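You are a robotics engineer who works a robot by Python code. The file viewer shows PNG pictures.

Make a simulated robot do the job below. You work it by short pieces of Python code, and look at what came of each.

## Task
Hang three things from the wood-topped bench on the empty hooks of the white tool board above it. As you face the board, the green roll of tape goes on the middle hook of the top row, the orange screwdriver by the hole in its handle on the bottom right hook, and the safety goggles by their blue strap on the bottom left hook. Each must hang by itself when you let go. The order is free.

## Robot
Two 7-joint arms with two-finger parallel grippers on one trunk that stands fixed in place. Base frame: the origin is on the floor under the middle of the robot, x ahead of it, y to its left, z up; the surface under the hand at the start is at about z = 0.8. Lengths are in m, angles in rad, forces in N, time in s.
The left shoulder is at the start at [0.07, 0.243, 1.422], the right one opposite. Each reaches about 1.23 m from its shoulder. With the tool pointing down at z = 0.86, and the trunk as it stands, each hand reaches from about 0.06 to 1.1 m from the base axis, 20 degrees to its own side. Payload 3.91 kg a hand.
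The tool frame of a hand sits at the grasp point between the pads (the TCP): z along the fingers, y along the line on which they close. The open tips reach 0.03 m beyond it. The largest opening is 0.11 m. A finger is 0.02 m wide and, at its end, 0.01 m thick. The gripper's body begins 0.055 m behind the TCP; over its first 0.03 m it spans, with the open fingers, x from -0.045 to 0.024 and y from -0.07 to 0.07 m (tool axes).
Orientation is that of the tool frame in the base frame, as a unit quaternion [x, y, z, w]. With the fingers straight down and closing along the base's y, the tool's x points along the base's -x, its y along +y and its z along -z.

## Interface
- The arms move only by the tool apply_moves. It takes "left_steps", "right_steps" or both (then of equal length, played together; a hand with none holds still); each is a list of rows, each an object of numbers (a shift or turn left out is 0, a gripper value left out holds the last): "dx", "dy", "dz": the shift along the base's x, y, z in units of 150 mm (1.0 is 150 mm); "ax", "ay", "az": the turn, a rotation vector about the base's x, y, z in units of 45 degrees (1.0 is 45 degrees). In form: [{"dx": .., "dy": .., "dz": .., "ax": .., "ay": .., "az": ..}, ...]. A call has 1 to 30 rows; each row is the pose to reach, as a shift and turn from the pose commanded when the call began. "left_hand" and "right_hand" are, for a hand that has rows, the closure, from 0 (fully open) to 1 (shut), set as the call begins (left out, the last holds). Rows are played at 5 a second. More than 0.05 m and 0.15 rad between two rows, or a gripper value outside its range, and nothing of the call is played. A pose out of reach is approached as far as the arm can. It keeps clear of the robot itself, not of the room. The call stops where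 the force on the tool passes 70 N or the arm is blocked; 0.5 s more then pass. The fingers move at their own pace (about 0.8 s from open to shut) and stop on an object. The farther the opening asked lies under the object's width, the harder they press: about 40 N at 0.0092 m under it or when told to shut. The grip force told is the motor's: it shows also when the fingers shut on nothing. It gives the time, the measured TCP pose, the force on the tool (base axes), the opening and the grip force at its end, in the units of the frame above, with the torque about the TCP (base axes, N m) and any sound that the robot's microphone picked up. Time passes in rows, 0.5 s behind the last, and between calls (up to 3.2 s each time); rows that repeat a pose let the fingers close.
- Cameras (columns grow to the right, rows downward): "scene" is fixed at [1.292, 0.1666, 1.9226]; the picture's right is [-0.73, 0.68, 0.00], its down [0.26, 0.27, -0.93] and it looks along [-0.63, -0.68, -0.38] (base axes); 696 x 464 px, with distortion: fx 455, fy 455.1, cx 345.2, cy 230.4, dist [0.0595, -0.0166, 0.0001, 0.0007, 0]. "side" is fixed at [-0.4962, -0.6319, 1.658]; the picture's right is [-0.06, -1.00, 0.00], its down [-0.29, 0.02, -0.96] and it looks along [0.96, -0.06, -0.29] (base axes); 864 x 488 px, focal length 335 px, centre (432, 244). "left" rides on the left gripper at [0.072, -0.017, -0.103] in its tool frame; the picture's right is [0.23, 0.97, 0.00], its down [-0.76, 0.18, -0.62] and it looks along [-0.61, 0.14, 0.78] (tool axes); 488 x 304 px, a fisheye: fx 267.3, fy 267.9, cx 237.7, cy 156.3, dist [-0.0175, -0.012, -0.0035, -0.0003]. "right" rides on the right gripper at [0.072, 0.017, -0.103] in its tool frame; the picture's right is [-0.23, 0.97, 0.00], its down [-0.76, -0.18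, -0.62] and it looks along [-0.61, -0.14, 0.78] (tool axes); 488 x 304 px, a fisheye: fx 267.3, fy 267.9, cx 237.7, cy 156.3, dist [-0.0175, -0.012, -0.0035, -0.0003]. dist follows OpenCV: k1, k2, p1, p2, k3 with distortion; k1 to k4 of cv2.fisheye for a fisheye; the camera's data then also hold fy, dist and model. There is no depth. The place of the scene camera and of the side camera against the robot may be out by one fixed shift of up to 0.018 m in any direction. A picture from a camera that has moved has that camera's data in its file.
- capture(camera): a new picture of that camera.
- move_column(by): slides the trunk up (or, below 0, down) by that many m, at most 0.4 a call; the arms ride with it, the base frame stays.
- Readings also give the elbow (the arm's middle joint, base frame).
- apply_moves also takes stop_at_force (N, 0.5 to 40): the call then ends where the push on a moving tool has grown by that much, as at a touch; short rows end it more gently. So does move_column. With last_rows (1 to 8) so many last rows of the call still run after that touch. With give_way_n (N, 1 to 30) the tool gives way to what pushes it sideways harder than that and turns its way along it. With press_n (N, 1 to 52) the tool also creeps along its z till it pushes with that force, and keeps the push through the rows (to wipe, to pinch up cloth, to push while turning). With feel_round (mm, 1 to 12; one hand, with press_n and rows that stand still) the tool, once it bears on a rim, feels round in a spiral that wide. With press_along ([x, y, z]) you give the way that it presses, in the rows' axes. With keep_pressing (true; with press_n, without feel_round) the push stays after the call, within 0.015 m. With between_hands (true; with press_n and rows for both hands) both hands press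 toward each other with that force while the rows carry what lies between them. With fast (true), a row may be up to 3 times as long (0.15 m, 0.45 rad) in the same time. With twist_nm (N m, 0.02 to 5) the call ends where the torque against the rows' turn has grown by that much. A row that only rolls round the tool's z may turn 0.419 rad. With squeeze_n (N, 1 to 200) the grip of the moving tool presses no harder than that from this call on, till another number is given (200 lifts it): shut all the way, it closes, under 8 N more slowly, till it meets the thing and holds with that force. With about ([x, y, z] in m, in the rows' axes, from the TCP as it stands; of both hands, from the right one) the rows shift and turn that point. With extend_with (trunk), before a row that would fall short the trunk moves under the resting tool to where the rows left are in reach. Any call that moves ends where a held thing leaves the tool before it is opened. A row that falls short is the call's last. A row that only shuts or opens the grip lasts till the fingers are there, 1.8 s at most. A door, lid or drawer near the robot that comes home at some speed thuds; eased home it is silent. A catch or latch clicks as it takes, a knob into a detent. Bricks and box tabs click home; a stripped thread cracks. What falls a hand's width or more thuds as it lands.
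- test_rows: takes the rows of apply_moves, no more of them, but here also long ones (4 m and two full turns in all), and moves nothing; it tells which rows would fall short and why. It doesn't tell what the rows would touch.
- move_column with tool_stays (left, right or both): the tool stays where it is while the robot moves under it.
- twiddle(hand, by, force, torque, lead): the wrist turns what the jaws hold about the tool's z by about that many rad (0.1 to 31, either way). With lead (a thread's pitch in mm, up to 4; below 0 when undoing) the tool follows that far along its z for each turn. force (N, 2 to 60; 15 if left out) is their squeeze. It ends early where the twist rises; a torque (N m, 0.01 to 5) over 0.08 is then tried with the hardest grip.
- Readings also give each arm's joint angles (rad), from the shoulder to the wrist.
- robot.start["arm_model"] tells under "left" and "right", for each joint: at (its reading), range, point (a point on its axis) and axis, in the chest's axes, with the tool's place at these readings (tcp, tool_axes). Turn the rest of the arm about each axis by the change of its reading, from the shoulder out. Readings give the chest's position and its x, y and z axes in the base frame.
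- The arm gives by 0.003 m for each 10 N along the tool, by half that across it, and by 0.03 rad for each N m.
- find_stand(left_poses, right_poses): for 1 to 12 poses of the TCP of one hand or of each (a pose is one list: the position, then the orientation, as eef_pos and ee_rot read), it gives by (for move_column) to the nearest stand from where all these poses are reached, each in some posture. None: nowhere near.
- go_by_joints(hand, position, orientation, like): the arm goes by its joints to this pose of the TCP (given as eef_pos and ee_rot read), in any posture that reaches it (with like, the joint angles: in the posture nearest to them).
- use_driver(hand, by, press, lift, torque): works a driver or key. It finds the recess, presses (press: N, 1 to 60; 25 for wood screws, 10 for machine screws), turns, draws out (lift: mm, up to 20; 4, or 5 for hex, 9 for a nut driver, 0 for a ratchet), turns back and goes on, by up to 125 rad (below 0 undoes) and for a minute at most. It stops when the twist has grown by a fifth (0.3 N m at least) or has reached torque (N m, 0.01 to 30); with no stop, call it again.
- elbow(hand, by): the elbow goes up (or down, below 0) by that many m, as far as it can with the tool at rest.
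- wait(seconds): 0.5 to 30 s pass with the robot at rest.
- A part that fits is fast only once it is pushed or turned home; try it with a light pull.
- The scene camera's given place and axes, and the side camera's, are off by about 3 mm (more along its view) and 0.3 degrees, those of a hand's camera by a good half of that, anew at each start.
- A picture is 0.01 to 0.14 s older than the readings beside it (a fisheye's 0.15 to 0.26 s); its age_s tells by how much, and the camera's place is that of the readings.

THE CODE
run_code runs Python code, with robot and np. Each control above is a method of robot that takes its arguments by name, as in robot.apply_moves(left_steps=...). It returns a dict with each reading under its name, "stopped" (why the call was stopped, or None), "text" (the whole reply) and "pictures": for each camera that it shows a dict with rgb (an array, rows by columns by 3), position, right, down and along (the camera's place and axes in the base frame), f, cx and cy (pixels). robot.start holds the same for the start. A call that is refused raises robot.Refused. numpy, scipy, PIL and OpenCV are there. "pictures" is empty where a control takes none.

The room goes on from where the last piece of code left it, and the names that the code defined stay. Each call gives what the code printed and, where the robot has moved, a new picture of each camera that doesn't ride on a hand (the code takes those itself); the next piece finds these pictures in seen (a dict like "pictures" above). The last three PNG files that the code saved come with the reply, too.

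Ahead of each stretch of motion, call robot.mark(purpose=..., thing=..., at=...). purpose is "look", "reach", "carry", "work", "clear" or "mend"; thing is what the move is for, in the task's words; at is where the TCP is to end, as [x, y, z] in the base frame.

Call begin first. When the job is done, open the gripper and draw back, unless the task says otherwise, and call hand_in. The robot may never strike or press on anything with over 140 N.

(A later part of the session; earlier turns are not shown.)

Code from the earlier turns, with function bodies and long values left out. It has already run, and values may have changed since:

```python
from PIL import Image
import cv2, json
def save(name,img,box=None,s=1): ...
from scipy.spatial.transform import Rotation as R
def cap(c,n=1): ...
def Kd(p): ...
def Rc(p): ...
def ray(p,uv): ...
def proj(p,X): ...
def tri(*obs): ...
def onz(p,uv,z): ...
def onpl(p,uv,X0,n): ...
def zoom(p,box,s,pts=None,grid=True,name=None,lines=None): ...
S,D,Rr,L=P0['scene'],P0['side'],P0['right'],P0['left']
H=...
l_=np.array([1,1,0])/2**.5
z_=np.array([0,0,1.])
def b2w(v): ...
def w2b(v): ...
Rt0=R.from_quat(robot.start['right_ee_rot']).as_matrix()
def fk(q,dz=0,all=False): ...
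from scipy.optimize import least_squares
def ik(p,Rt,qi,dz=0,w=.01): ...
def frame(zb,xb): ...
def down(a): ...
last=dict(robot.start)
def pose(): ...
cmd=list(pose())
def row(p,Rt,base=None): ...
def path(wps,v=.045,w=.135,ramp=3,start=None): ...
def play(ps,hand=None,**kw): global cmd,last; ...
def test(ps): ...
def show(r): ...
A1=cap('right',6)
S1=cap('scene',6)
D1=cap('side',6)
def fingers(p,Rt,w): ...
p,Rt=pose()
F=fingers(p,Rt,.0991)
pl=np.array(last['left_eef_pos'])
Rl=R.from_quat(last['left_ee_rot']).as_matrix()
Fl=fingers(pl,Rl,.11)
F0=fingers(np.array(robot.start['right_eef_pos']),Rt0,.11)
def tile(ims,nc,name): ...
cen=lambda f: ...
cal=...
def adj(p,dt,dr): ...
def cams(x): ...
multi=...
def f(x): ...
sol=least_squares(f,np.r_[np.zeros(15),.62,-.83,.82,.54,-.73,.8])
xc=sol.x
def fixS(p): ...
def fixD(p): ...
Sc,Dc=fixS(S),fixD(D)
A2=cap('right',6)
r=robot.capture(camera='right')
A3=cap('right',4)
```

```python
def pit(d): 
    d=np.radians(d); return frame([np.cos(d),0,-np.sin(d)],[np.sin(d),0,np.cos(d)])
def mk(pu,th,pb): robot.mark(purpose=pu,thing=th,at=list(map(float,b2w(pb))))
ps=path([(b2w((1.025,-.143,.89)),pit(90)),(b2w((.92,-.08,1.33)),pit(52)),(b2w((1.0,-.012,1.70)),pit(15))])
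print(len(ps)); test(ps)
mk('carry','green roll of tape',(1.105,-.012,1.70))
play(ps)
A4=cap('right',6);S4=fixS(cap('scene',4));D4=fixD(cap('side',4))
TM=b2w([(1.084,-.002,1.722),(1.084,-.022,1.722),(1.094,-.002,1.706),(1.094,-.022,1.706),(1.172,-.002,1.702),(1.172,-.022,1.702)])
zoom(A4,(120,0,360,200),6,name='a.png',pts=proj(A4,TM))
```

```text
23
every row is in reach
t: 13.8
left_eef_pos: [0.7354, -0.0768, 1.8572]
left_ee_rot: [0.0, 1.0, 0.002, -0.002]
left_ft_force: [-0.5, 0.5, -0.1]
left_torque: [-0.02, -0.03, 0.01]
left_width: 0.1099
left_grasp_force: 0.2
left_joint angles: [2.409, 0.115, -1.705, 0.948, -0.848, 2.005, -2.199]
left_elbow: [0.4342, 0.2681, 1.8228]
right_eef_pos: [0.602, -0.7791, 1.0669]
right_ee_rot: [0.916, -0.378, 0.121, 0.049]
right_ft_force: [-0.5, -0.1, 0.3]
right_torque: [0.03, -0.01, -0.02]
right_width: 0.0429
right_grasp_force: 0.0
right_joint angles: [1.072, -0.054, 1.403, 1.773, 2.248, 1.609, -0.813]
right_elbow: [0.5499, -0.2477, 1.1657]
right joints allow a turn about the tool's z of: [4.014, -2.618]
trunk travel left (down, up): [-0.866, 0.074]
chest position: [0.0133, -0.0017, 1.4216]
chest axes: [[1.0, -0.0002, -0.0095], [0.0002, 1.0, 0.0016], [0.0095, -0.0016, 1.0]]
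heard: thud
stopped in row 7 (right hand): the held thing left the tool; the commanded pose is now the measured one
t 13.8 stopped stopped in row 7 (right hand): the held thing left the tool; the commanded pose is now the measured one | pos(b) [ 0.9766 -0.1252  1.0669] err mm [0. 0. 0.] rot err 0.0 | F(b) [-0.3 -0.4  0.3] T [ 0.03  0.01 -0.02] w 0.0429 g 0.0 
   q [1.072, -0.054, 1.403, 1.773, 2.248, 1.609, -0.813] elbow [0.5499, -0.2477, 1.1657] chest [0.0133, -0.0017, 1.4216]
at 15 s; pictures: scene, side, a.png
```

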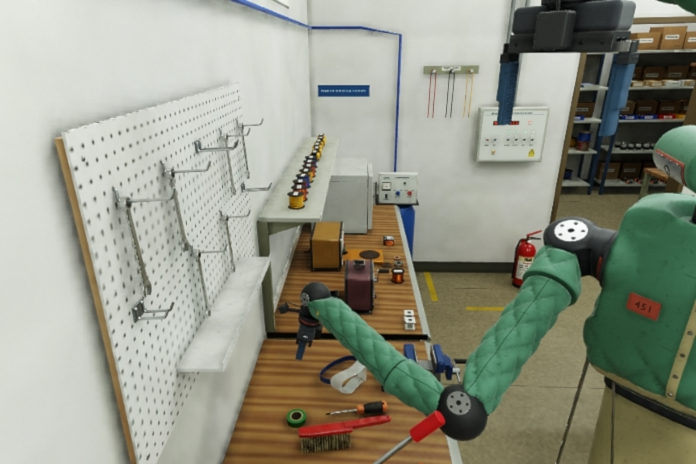

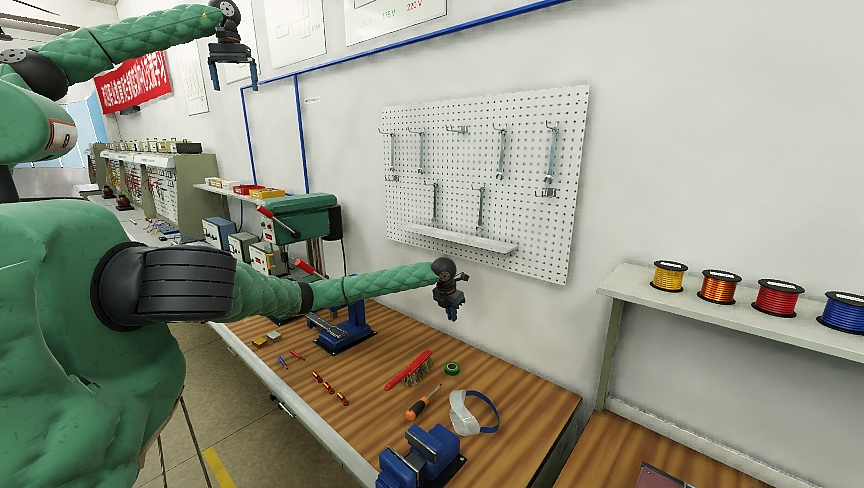

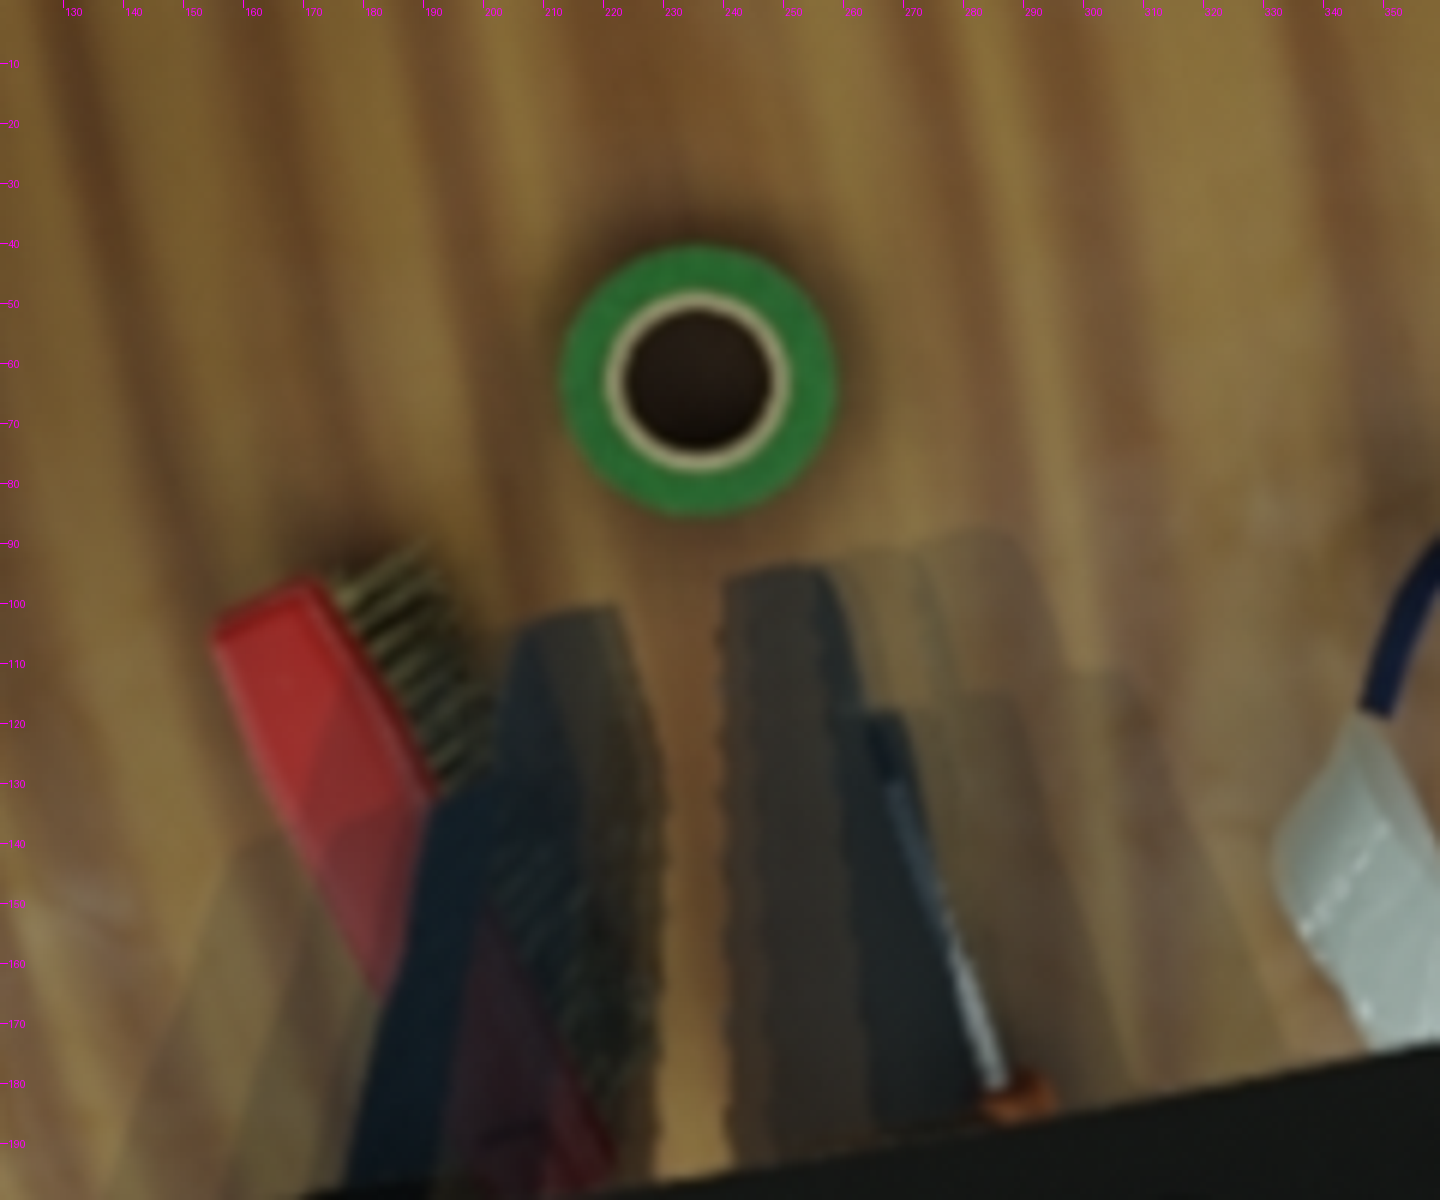

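```python
A4=cap('right',6);S4=fixS(cap('scene',6));D4=fixD(cap('side',6))
zoom(A4,(0,0,488,304),3,name='a.png')
print('tape',w2b(onz(A4,(235.5,62.5),.819)))
print('brush corners',w2b(onz(A4,(171,95),.862)),w2b(onz(A4,(190,89),.80)))
qs=[robot.start['right_joint angles'],[1.95, 0.469, 2.491, 1.52, 0.873, 0.6, -0.658],[1.611, 0.379, 2.389, 1.3, 1.246, 0.792, -0.749],[1.491, 0.333, 2.327, 1.248, 1.395, 0.857, -0.764],[1.072, -0.054, 1.403, 1.773, 2.248, 1.609, -0.813]]
def swivel(q):
    J=fk(np.array(q),all=True)[2];s,e,w=J[1],J[3],J[5];a=(w-s)/np.linalg.norm(w-s)
    d=-z_+a*a[2];d/=np.linalg.norm(d);lf=np.cross(a,d)
    return np.degrees(np.arctan2((e-s)@lf,(e-s)@d))
for q in qs:
    p,Rt,J,A=fk(np.array(q),all=True);print(round(swivel(q)),w2b(p),'elbow',w2b(J[3]),'wrist',w2b(J[5]))
for a,b in zip(qs[:-1],qs[1:]):
    q=np.array(a)
    for P_ in path([fk(np.array(b))],start=fk(np.array(a))): q,e=ik(*P_,q)
    print('minnorm',q,round(swivel(q)))
tile([zoom(S,(360,390,480,464),6),zoom(S4,(360,390,480,464),6),zoom(D,(280,245,400,319),6),zoom(D4,(280,245,400,319),6)],2,'b.png')
print('lever end',w2b(tri((Sc,(439,415)),(Dc,(296.5,261)))[0]),'hub',w2b(onpl(Dc,(350,296),b2w((0,.33,0)),l_)))
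```

```text
tape [ 1.0021 -0.1116  0.819 ]
brush corners [ 0.9837 -0.0268  0.862 ] [ 0.9782 -0.036   0.8   ]
116 [ 0.7958 -0.1413  1.9002] elbow [0.4477 0.1294 1.8528] wrist [ 0.7955 -0.1413  2.0903]
153 [ 0.9972 -0.1447  0.9757] elbow [0.7382 0.0167 1.5633] wrist [ 0.9964 -0.1446  1.1658]
132 [ 1.0302 -0.1453  0.8758] elbow [0.7396 0.0759 1.4083] wrist [ 1.0302 -0.1452  1.0658]
124 [ 1.0287 -0.1433  0.8381] elbow [0.7276 0.0941 1.3501] wrist [ 1.0287 -0.1432  1.0281]
63 [ 0.9781 -0.1253  1.0691] elbow [0.5747 0.2169 1.1618] wrist [ 0.9282 -0.1258  1.2525]
minnorm [ 1.9678  0.4903  2.5127  1.52    0.8167  0.5786 -0.6239] 155
minnorm [ 1.7194  0.5043  2.5656  1.3     0.9415  0.6393 -0.629 ] 148
minnorm [ 1.5499  0.3902  2.4232  1.248   1.2631  0.7738 -0.7358] 132
minnorm [ 1.9188  0.1632  2.2114  1.7731  1.6287  0.7185 -1.1704] 132
lever end [0.6423 0.3285 1.2509] hub [0.8549 0.33   1.0336]
at 15 s; pictures: a.png, b.png
```

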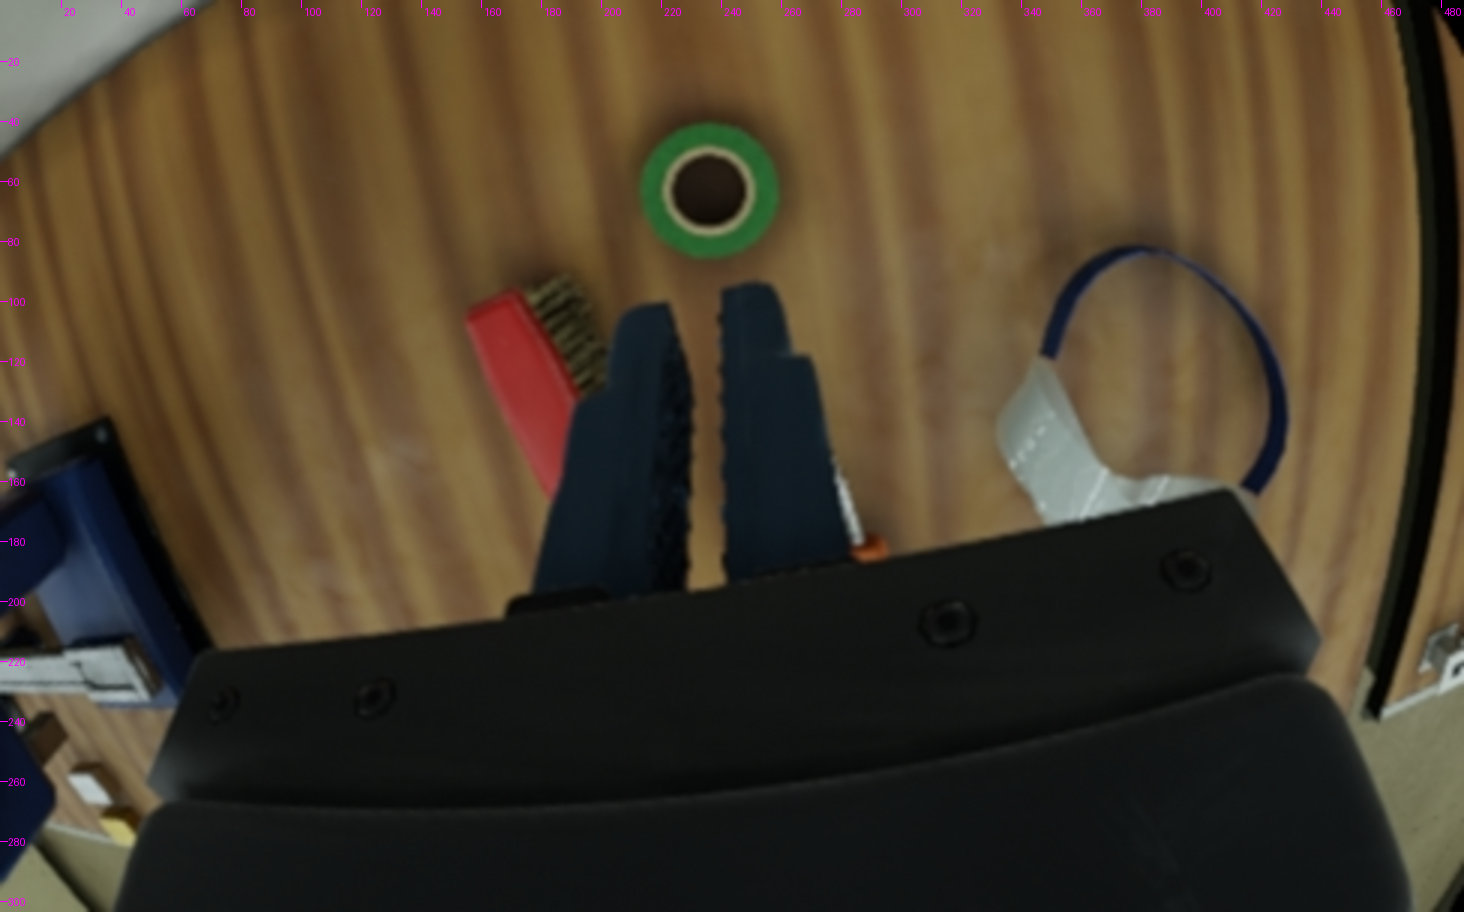

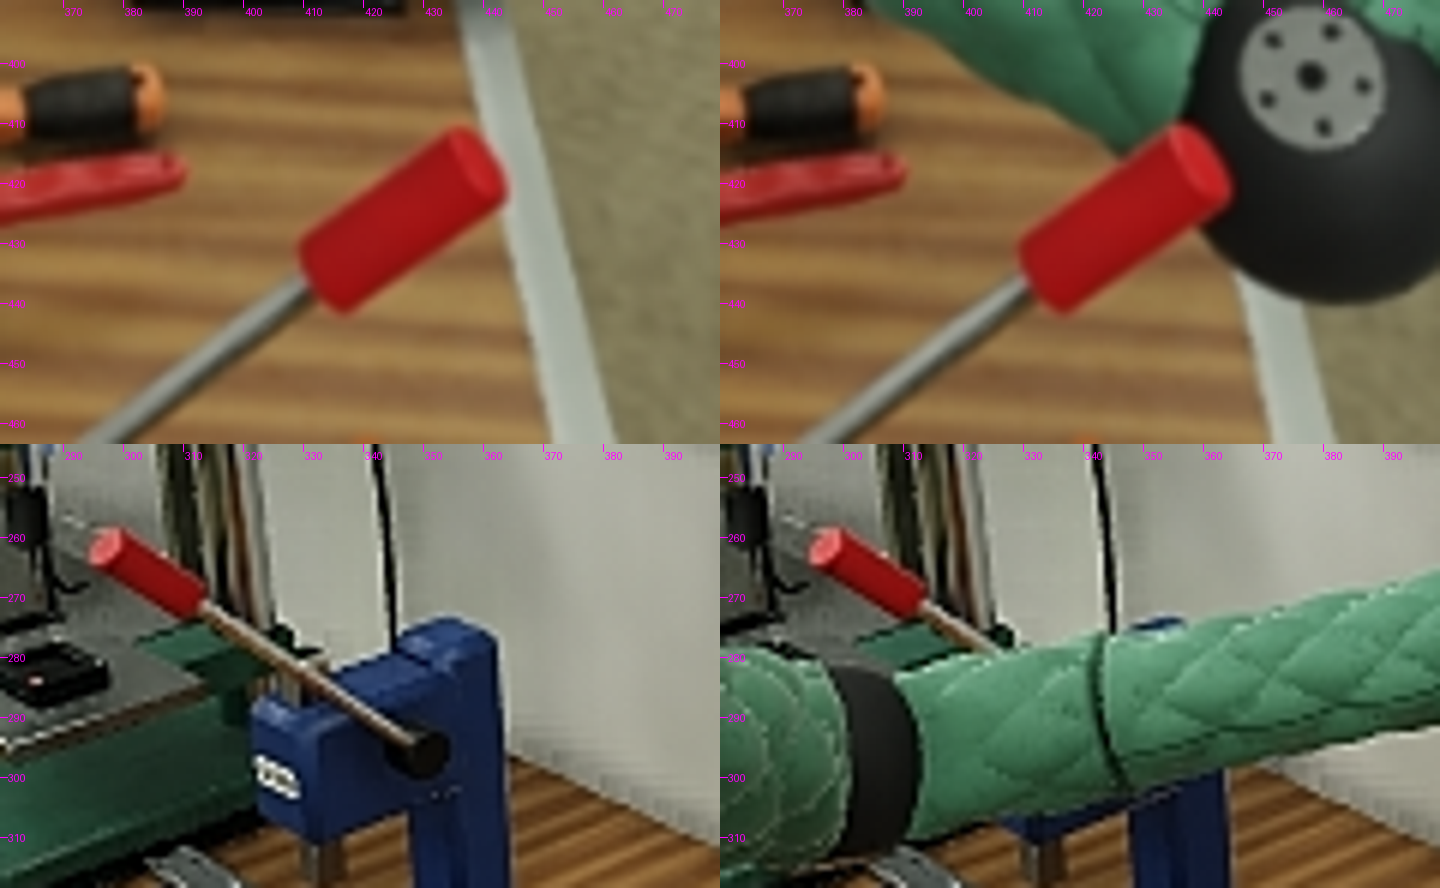

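```python
mk('mend','green roll of tape',(1.002,-.1116,.832))
play(path([(b2w((1.003,-.112,.868)),down(0))],v=.04,ramp=2),hand=0.22,squeeze_n=200)
print(swivel(last['right_joint angles']))
A5=cap('right',1);A5=cap('right',4)
def green_c(p,z):
    im=p['rgb'].astype(float); m=((im[...,1]>im[...,0]*1.5)&(im[...,1]>im[...,2]*1.3)&(im[...,1]>45)).astype(np.uint8)
    cs,_=cv2.findContours(m,cv2.RETR_CCOMP,cv2.CHAIN_APPROX_NONE); cs=sorted(cs,key=len)[::-1][:2]
    for c in cs:
        X=w2b(np.array([onz(p,uv,z) for uv in c[:,0]]))[:,:2]
        a=np.linalg.lstsq(np.c_[2*X,np.ones(len(X))],(X**2).sum(1),rcond=None)[0];print(a[:2],np.sqrt(a[2]+a[0]**2+a[1]**2))
green_c(A5,.819);green_c(A4,.819)
zoom(A5,(0,0,488,304),2,name='a.png')
```

```text
t 17.1 stopped None | pos(b) [ 1.0023 -0.1121  0.8672] err mm [-0.7 -0.1 -0.8] rot err 0.0038 | F(b) [ 0.1 -0.6  0.1] T [-0.02  0.01  0.02] w 0.0861 g 0.1 
   q [0.962, 0.031, 1.524, 1.386, 2.19, 1.517, -0.639] elbow [0.5134, -0.2986, 1.112] chest [0.0134, -0.0052, 1.4199]
63.84356132440562
[ 1.0027 -0.1116] 0.03006219129524283
[ 1.0022 -0.1114] 0.020999043532359027
[ 1.0013 -0.1121] 0.029708276812253697
[ 1.0011 -0.1117] 0.02208532982328147
at 17 s; pictures: scene, side, a.png
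```

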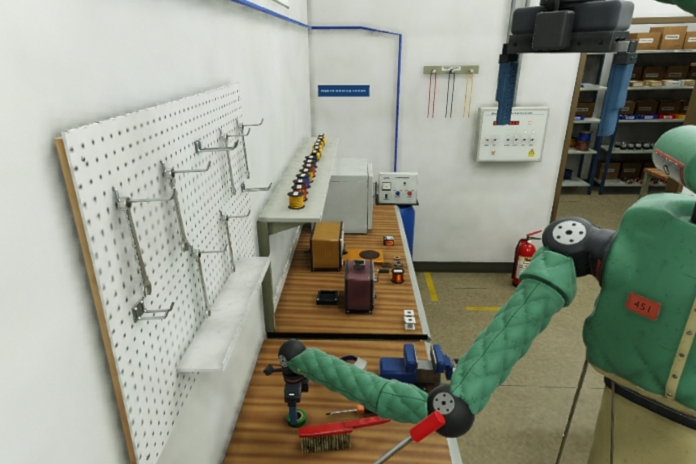

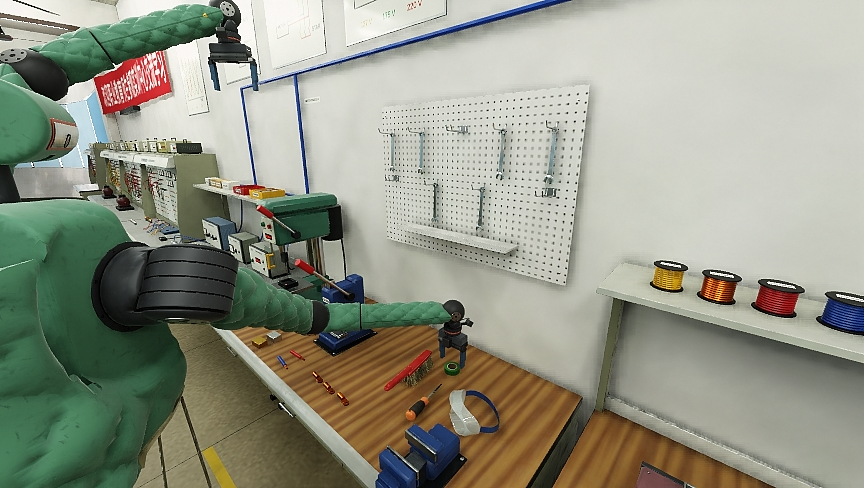

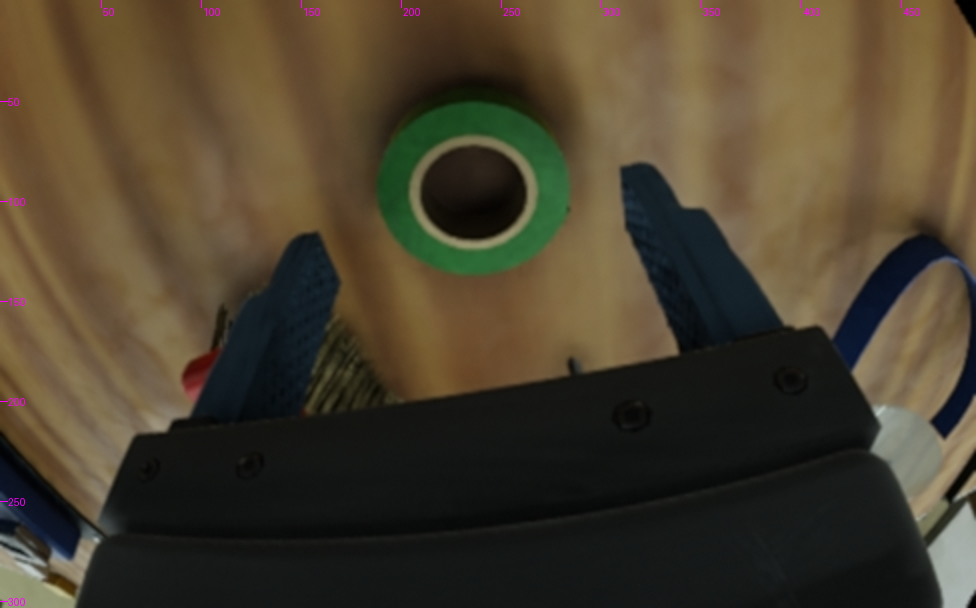

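```python
play(path([(b2w((1.003,-.1116,.8322)),down(0))],v=.018,ramp=2))
play([tuple(cmd)],hand=1.0)
A6=cap('right',4)
green_c(A6,.819)
zoom(A6,(0,0,488,304),2,name='a.png')
ps=path([(b2w((1.0,-.115,.89)),pit(90)),(b2w((.93,-.125,1.36)),pit(52)),(b2w((1.0,-.012,1.70)),pit(15))])
lev=[b2w((.642,.3285,1.251))+t*b2w((.213,0,-.217)) for t in np.linspace(0,1,20)]
def sim(ps,q=None,every=2):
    q=np.array(last['right_joint angles'] if q is None else q)
    for i,P_ in enumerate(ps):
        q,e=ik(*P_,q);J=fk(q,all=True)[2]
        arm=np.array([J[1]+(J[3]-J[1])*t for t in np.linspace(0,1,15)]+[J[3]+(J[5]-J[3])*t for t in np.linspace(0,1,20)])
        d=np.linalg.norm(arm[:,None]-np.array(lev)[None],axis=2).min()
        if i%every==0 or i==len(ps)-1: print(i,q.round(2),round(e,3),'sw',round(swivel(q)),'elb',w2b(J[3]).round(2),'lever',round(d,3))
    return q
q=sim(ps)
```

```text
t 18.1 stopped None | pos(b) [ 1.0023 -0.1122  0.8312] err mm [-0.7 -0.6 -1. ] rot err 0.0044 | F(b) [ 0.5 -0.1 -0.7] T [-0.01  0.01 -0.03] w 0.0861 g 0.2 
   q [0.929, 0.045, 1.538, 1.323, 2.218, 1.47, -0.609] elbow [0.5033, -0.3032, 1.0989] chest [0.0131, -0.0047, 1.42]
t 19.1 stopped None | pos(b) [ 1.0043 -0.1109  0.8317] err mm [ 1.3  0.7 -0.5] rot err 0.008 | F(b) [-0.6 -0.3  0.5] T [ 0.01 -0.01 -0.04] w 0.0601 g 40.1 
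   q [0.929, 0.047, 1.538, 1.318, 2.213, 1.471, -0.597] elbow [0.5041, -0.3037, 1.1007] chest [0.0142, -0.0053, 1.4201]
[ 1.0009 -0.1096] 0.02621013004246199
[ 1.027 -0.125] 0.0004915702342095734
0 [ 0.94  0.04  1.53  1.35  2.21  1.49 -0.61] 0.0 sw 63 elb [0.58 0.15 1.1 ] lever 0.235
2 [ 0.99  0.01  1.49  1.48  2.19  1.56 -0.67] 0.0 sw 63 elb [0.58 0.17 1.12] lever 0.207
4 [ 1.03 -0.04  1.44  1.66  2.22  1.59 -0.75] 0.0 sw 63 elb [0.57 0.2  1.14] lever 0.178
6 [ 1.08 -0.07  1.39  1.81  2.24  1.63 -0.82] 0.0 sw 63 elb [0.57 0.23 1.17] lever 0.151
8 [ 1.14 -0.09  1.32  1.94  2.25  1.66 -0.88] 0.0 sw 63 elb [0.57 0.24 1.2 ] lever 0.123
10 [ 1.2  -0.09  1.24  2.03  2.25  1.69 -0.92] 0.0 sw 63 elb [0.58 0.25 1.23] lever 0.099
12 [ 1.27 -0.08  1.16  2.08  2.24  1.71 -0.94] 0.0 sw 63 elb [0.59 0.26 1.27] lever 0.086
14 [ 1.34 -0.08  1.08  2.1   2.27  1.69 -0.94] 0.0 sw 63 elb [0.6  0.27 1.31] lever 0.095
16 [ 1.41 -0.09  0.99  2.07  2.3   1.63 -0.9 ] 0.0 sw 62 elb [0.6  0.28 1.35] lever 0.117
18 [ 1.46 -0.1   0.92  2.01  2.33  1.54 -0.83] 0.0 sw 61 elb [0.6  0.28 1.38] lever 0.142
20 [ 1.51 -0.11  0.86  1.92  2.37  1.43 -0.76] 0.0 sw 59 elb [0.59 0.29 1.4 ] lever 0.166
22 [ 1.53 -0.11  0.83  1.87  2.38  1.36 -0.72] 0.0 sw 58 elb [0.59 0.29 1.42] lever 0.177
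at 19 s; pictures: scene, side, a.png
```

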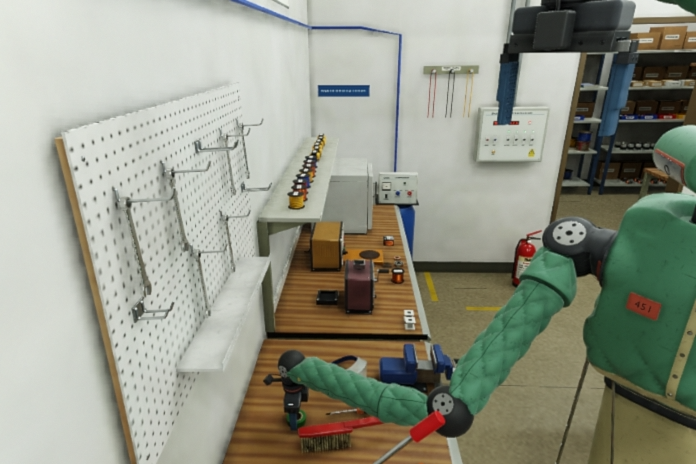

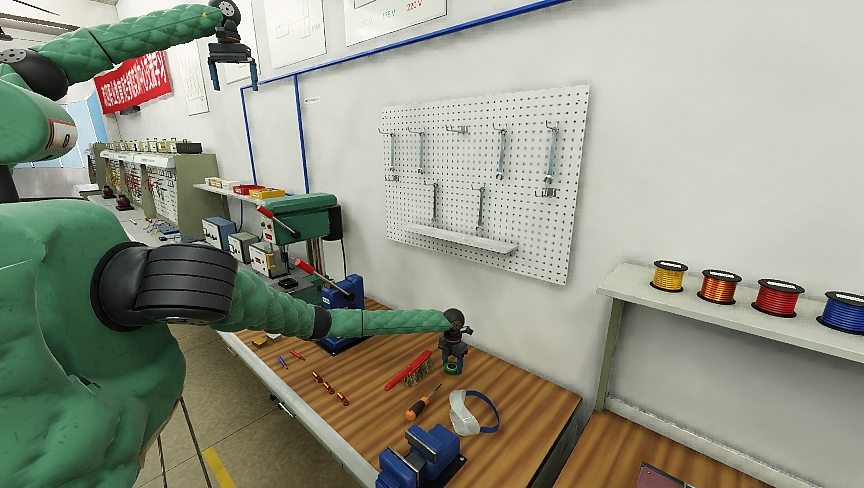

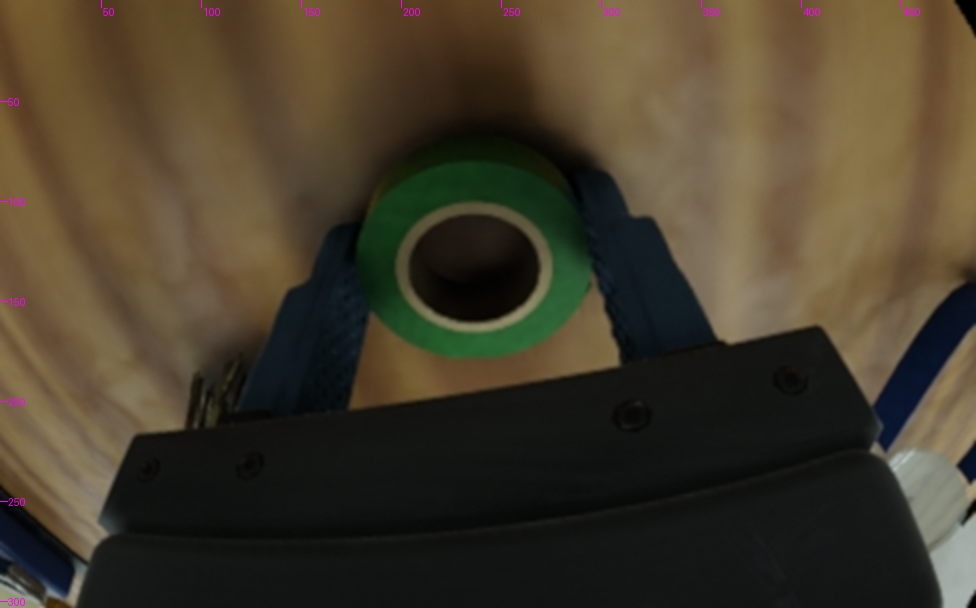

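```python
ps=path([(b2w((1.0,-.118,.89)),pit(90)),(b2w((.935,-.235,1.33)),pit(55)),(b2w((1.0,-.012,1.70)),pit(15))])
q=sim(ps);test(ps)
```

```text
0 [ 0.94  0.04  1.53  1.35  2.21  1.49 -0.62] 0.0 sw 63 elb [0.58 0.15 1.1 ] lever 0.235
2 [ 0.98  0.02  1.5   1.48  2.2   1.56 -0.68] 0.0 sw 63 elb [0.58 0.17 1.12] lever 0.209
4 [ 1.03 -0.    1.45  1.65  2.23  1.61 -0.78] 0.0 sw 62 elb [0.59 0.19 1.14] lever 0.185
6 [ 1.07  0.01  1.41  1.8   2.26  1.66 -0.88] 0.0 sw 62 elb [0.6  0.19 1.16] lever 0.166
8 [ 1.12  0.03  1.36  1.91  2.28  1.71 -0.97] 0.0 sw 62 elb [0.62 0.19 1.19] lever 0.152
10 [ 1.18  0.08  1.3   2.    2.3   1.77 -1.03] 0.0 sw 62 elb [0.64 0.18 1.22] lever 0.147
12 [ 1.26  0.11  1.22  2.04  2.31  1.8  -1.06] 0.0 sw 62 elb [0.66 0.18 1.27] lever 0.15
14 [ 1.34  0.1   1.12  2.06  2.34  1.78 -1.04] 0.0 sw 63 elb [0.67 0.19 1.31] lever 0.15
16 [ 1.41  0.06  1.03  2.06  2.36  1.72 -0.98] 0.0 sw 63 elb [0.66 0.22 1.35] lever 0.149
18 [ 1.46  0.01  0.95  2.02  2.38  1.63 -0.89] 0.0 sw 61 elb [0.64 0.24 1.37] lever 0.151
20 [ 1.48 -0.04  0.87  1.96  2.4   1.52 -0.8 ] 0.0 sw 59 elb [0.62 0.26 1.39] lever 0.157
22 [ 1.5  -0.08  0.81  1.89  2.4   1.41 -0.72] 0.0 sw 56 elb [0.6  0.28 1.4 ] lever 0.165
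23 [ 1.51 -0.09  0.8   1.87  2.4   1.39 -0.7 ] 0.0 sw 56 elb [0.6  0.28 1.41] lever 0.166
every row is in reach
at 19 s; pictures: scene, side
```

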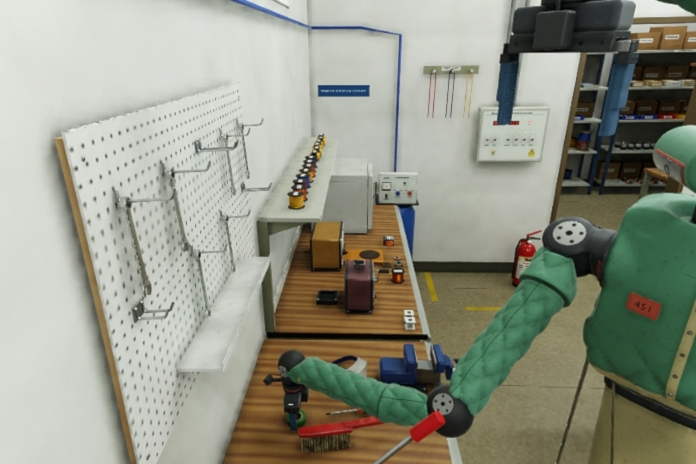

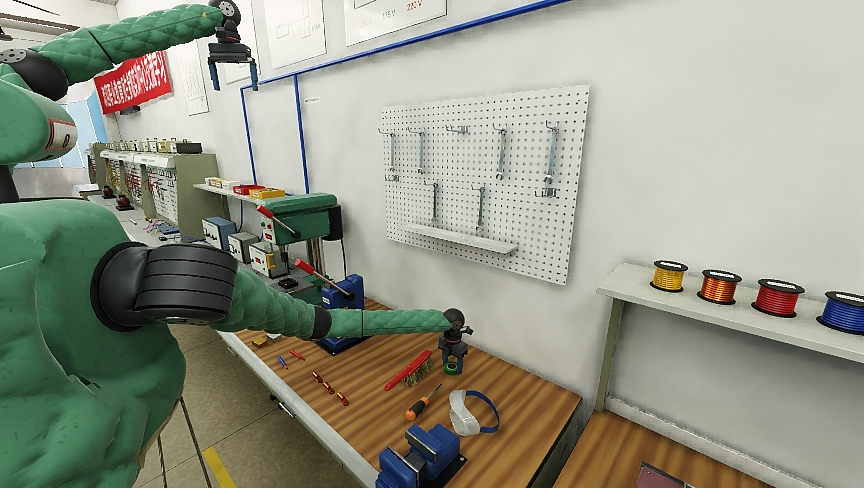

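```python
def ring(p):
    im=p['rgb'].astype(float); m=((im[...,1]>im[...,0]*1.45)&(im[...,1]>im[...,2]*1.25)&(im[...,1]>25)).astype(np.uint8)
    m[:60]=0;m[190:]=0;m[:,:165]=0;m[:,305:]=0
    cs,h=cv2.findContours(m,cv2.RETR_CCOMP,cv2.CHAIN_APPROX_NONE)
    c=max([c for c,hh in zip(cs,h[0]) if hh[3]>=0],key=cv2.contourArea)
    return cv2.fitEllipse(c)
e0=ring(A6);print(e0)
mk('carry','green roll of tape',(1.115,-.012,1.70))
play(path([(b2w((1.001,-.115,.88)),pit(90))],v=.025,ramp=2))
A7=cap('right',2);e1=ring(A7);print(e1)
if np.linalg.norm(np.subtract(e0[0],e1[0]))<2 and not last['stopped']:
    play(path([(b2w((.935,-.235,1.33)),pit(55)),(b2w((1.0,-.012,1.70)),pit(15))]))
    cap('right',2);A7=cap('right',6);print(ring(A7))
zoom(A7,(120,0,360,200),6,name='a.png',pts=proj(A7,TM))
```

```text
((236.65176391601562, 133.00306701660156), (67.28888702392578, 80.5533676147461), 88.66989135742188)
t 20.2 stopped None | pos(b) [ 1.0052 -0.1153  0.8761] err mm [ 4.2 -0.3 -3.9] rot err 0.0067 | F(b) [ 1.3 -0.  -1.3] T [-0.06  0.01  0.01] w 0.0601 g 40.1 
   q [0.965, 0.038, 1.515, 1.386, 2.185, 1.529, -0.632] elbow [0.516, -0.299, 1.1151] chest [0.0143, -0.0053, 1.42]
((236.6707305908203, 133.0207977294922), (67.18948364257812, 80.63707733154297), 88.9278564453125)
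t 25.7 stopped None | pos(b) [ 0.9991 -0.0115  1.7004] err mm [-0.9  0.5  0.4] rot err 0.007 | F(b) [ 0.8  0.4 -0.2] T [ 0.05  0.04 -0.01] w 0.0601 g 39.6 
   q [1.546, -0.12, 0.846, 1.871, 2.368, 1.349, -0.742] elbow [0.6113, -0.204, 1.4304] chest [0.0148, -0.0028, 1.4201]
((236.6720428466797, 132.95997619628906), (66.9133071899414, 80.39616394042969), 89.77067565917969)
at 26 s; pictures: scene, side, a.png
```

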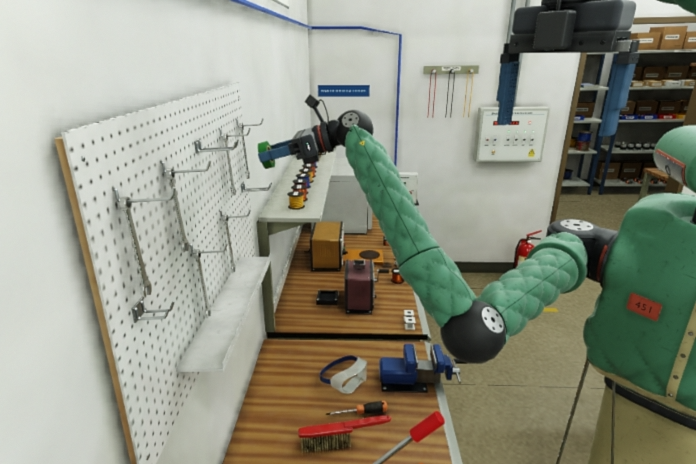

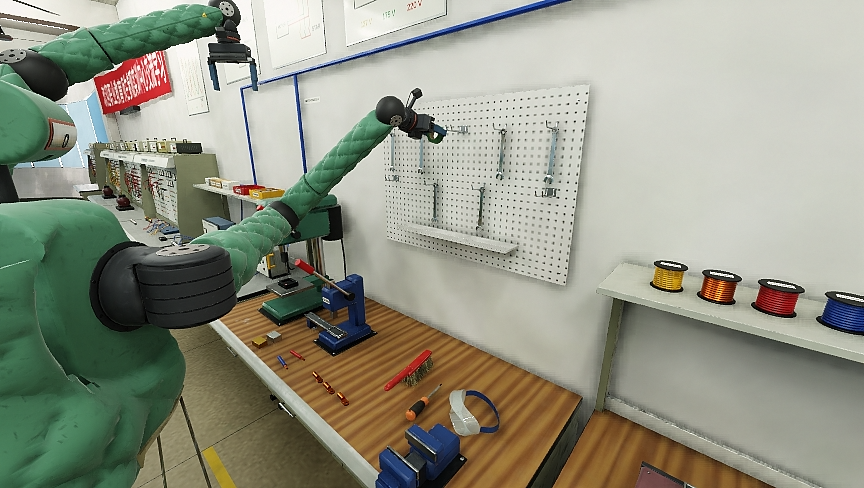

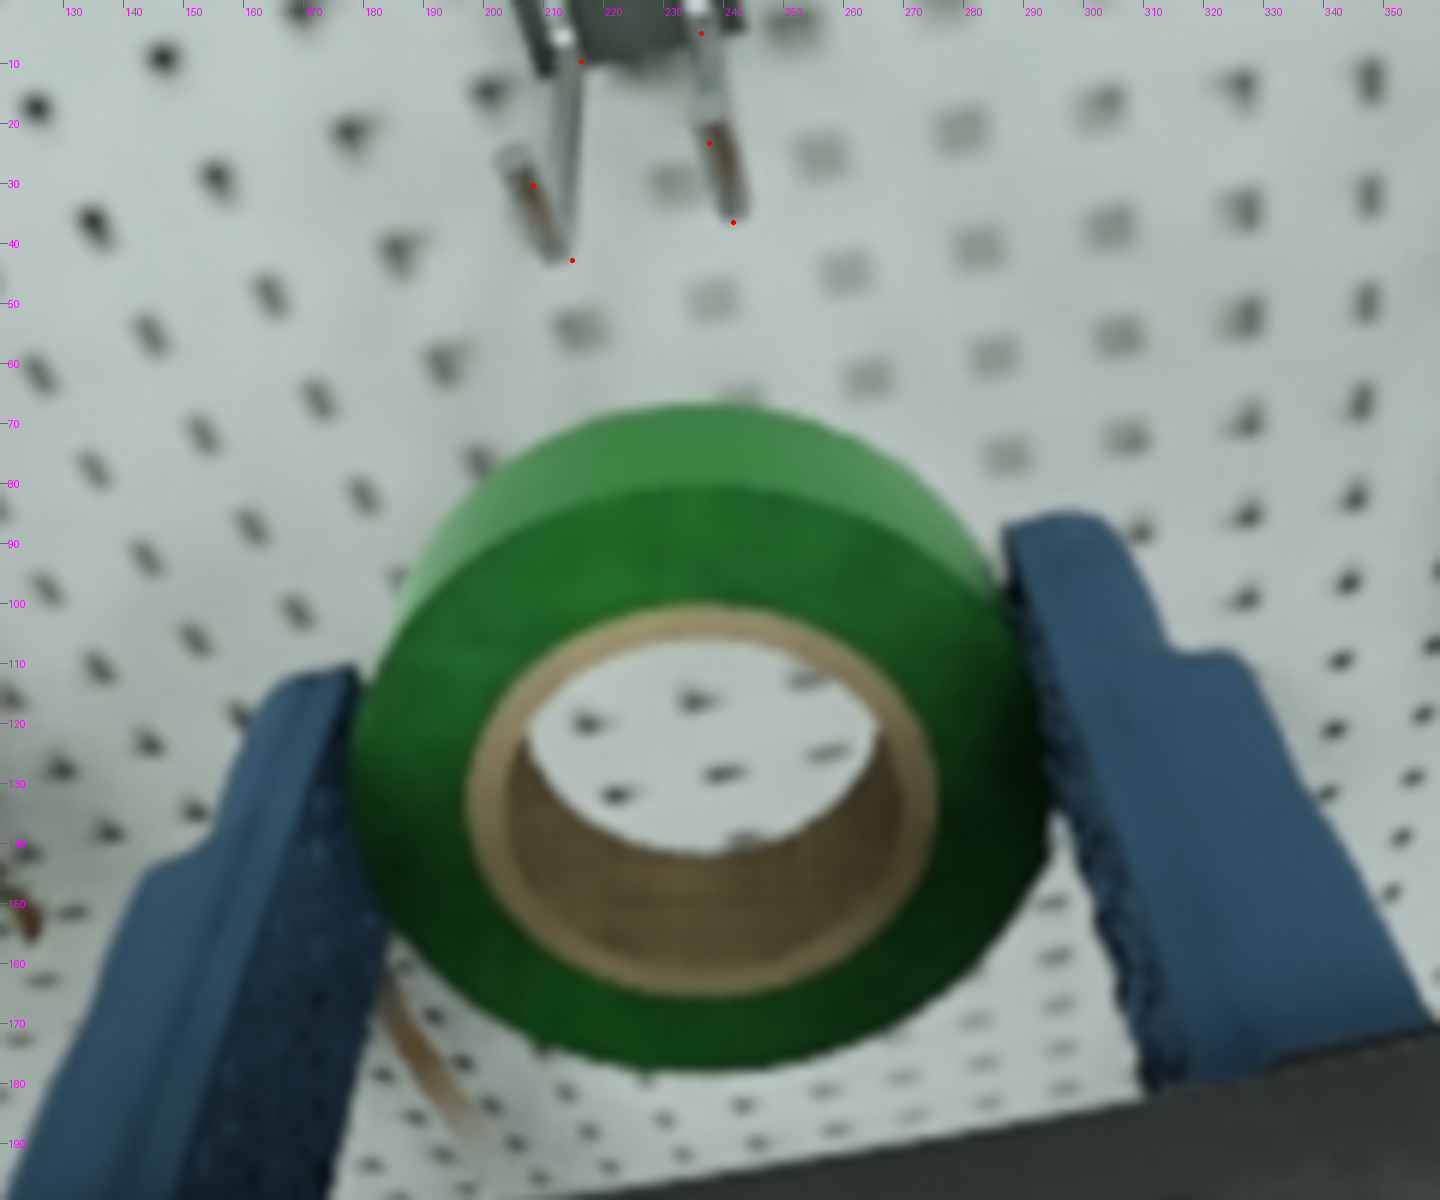

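```python
p00=np.array(robot.start['right_eef_pos'])
ct=Rt0.T@(Rr['position']-p00); CR=Rt0.T@Rc(Rr); print(ct,CR.T)
def tool_of(p):
    Rt=Rc(p)@CR.T; return p['position']-Rt@ct,Rt
def toolcam(p):
    q=dict(p);q['position']=ct;q['right'],q['down'],q['along']=CR.T;return q
print(w2b(tool_of(A7)[0]),R.from_matrix(tool_of(A7)[1]@cmd[1].T).as_rotvec())
ob={'TM Ltip':(205,26),'TM Rtip':(237.3,18.8),'TM Lbend':(212.2,41),'TM Rbend':(241.6,34.2),'TM Lroot':(214,8),'TM Rroot':(236,3)}
for k,uv in ob.items():
    o=[(Sc if p is S else Dc,u) for p,u in H[k]]+[(A7,uv)]*6
    X,e=tri(*o);print(k,w2b(X),e[:3])
T=toolcam(A7)
near_in=[(203.5,133),(270.3,133),(236.5,105.8),(236.5,160.6)]; near_out=[(177.3,131),(236,80),(236,178),(295.5,130)]
far_in=[(236.5,142),(207.5,121.5),(265.5,121),(220,138)];far_out=[(236,66.5),(200,81),(273,81)]
def f(x):
    r=[]
    for P_,z,rad in((near_in,x[2],x[4]),(near_out,x[2],.031),(far_in,x[3],x[4]),(far_out,x[3],.031)):
        for uv in P_: r.append(np.linalg.norm(onz(T,uv,z)[:2]-x[:2])-rad)
    return r
s=least_squares(f,[0,0,.012,.031,.017]);print(s.x,s.fun)
S7=fixS(cap('scene',6));zoom(S7,(180,110,320,190),9,name='a.png',pts=proj(S7,TM))
```

```text
[ 0.0728  0.0173 -0.1042] [[-0.2275  0.9738 -0.002 ]
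 [-0.7617 -0.1792 -0.6227]
 [-0.6067 -0.1401  0.7825]]
[ 1.0007 -0.0113  1.7007] [-0.0003  0.0004 -0.0028]
TM Ltip [ 1.0851 -0.0006  1.7246] [0.002  0.003  0.0008]
TM Rtip [ 1.0858 -0.0223  1.7242] [0.0008 0.0015 0.0004]
TM Lbend [ 1.0942 -0.0006  1.7075] [0.0012 0.0019 0.0004]
TM Rbend [ 1.0949 -0.0221  1.7072] [0.0015 0.0011 0.0004]
TM Lroot [ 1.1721 -0.0004  1.704 ] [0.0017 0.0023 0.0006]
TM Rroot [ 1.1748 -0.0221  1.7029] [0.0012 0.002  0.0005]
[-0.0035 -0.0009  0.0122  0.0302  0.0174] [ 0.      0.0004 -0.0001 -0.      0.0004 -0.     -0.0002  0.0002 -0.0001 -0.0001 -0.0003  0.0001  0.0004 -0.0004 -0.0004]
at 26 s; pictures: a.png
```

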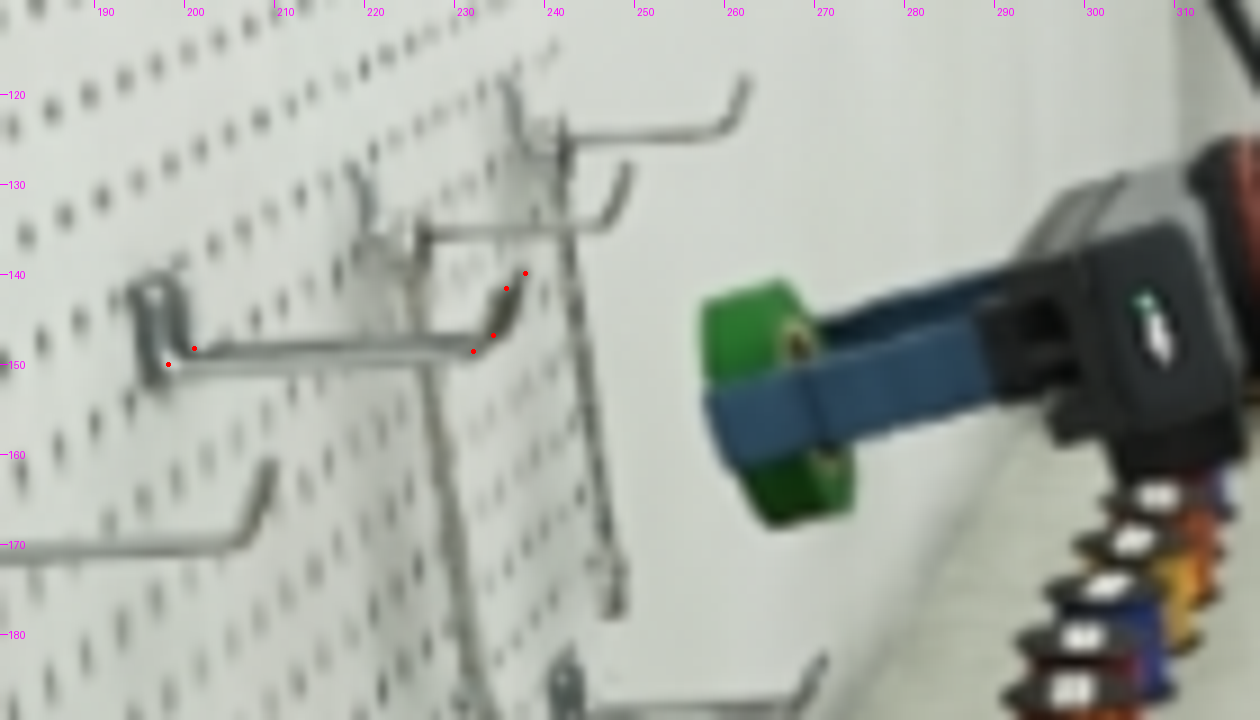

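```python
def wire(tip,bend,root):
    tip,bend,root=map(np.array,(tip,bend,root))
    return np.vstack([np.linspace(tip,bend,60),np.linspace(bend,root,200)])
Wt=wire((1.0845,1.7255),(1.0945,1.7073),(1.173,1.7035))
def centre(W,N,d,hl):
    a=np.array([np.cos(np.radians(d)),-np.sin(np.radians(d))]);u=np.array([-a[1],a[0]]);best=None
    for z in np.arange(W[:,1].min()-.01,W[:,1].max()+.015,.0002):
        c=W-(N,z);m=np.abs(c@a)<=hl
        if not m.any(): m[0]=True
        e=np.abs(c[m]@u).max()
        if best is None or e<best[1]: best=(z,e)
    return best
ctape=np.array([-.0035,-.0009,.0213])
def at(c_tool,pb,Rt): return (b2w(pb)-Rt@c_tool,Rt)
thr=[]
for N,d in [(1.076,28),(1.081,28),(1.086,28),(1.091,28),(1.096,26),(1.101,22),(1.107,17),(1.114,12),(1.122,7),(1.13,3)]:
    z,e=centre(Wt,N,d,.0105);print(N,d,round(z,4),round(e,4));thr.append((N,z,d))
play(path([at(ctape,(1.05,-.0113,1.728),pit(24)),at(ctape,(1.069,-.0113,1.7315),pit(28))],v=.025,w=.08,ramp=2))
cap('right',3);A8=cap('right',5);S8=fixS(cap('scene',5))
p,Rt=tool_of(A8);print('tape centre',w2b(p+Rt@ctape))
TM=b2w([(1.0853,-.0005,1.7244),(1.0853,-.0222,1.7244),(1.0945,-.0005,1.7073),(1.0945,-.0222,1.7073),(1.173,-.0005,1.7035),(1.173,-.0222,1.7035)])
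zoom(A8,(120,0,360,200),5,name='a.png',pts=proj(A8,TM));zoom(S8,(180,100,320,180),8,name='b.png',pts=proj(S8,TM))
```

```text
1.076 28 1.7297 0.0003
1.081 28 1.7245 0.0025
1.086 28 1.7195 0.0049
1.091 28 1.7153 0.0058
1.096 26 1.7105 0.0038
1.101 22 1.7077 0.0028
1.107 17 1.7067 0.0026
1.114 12 1.7063 0.0017
1.122 7 1.7059 0.0008
1.13 3 1.7055 0.0001
t 27.2 stopped None | pos(b) [ 1.0554 -0.0129  1.7416] err mm [ 3.6 -0.7 -3. ] rot err 0.005 | F(b) [-0.3  0.   0.1] T [-0.01 -0.01  0.01] w 0.0601 g 40.3 
   q [1.682, -0.024, 0.843, 1.602, 2.171, 1.461, -0.634] elbow [0.6052, -0.2577, 1.5041] chest [0.0151, -0.0042, 1.4205]
tape centre [ 1.0715 -0.0121  1.7301]
at 27 s; pictures: scene, side, a.png, b.png
```

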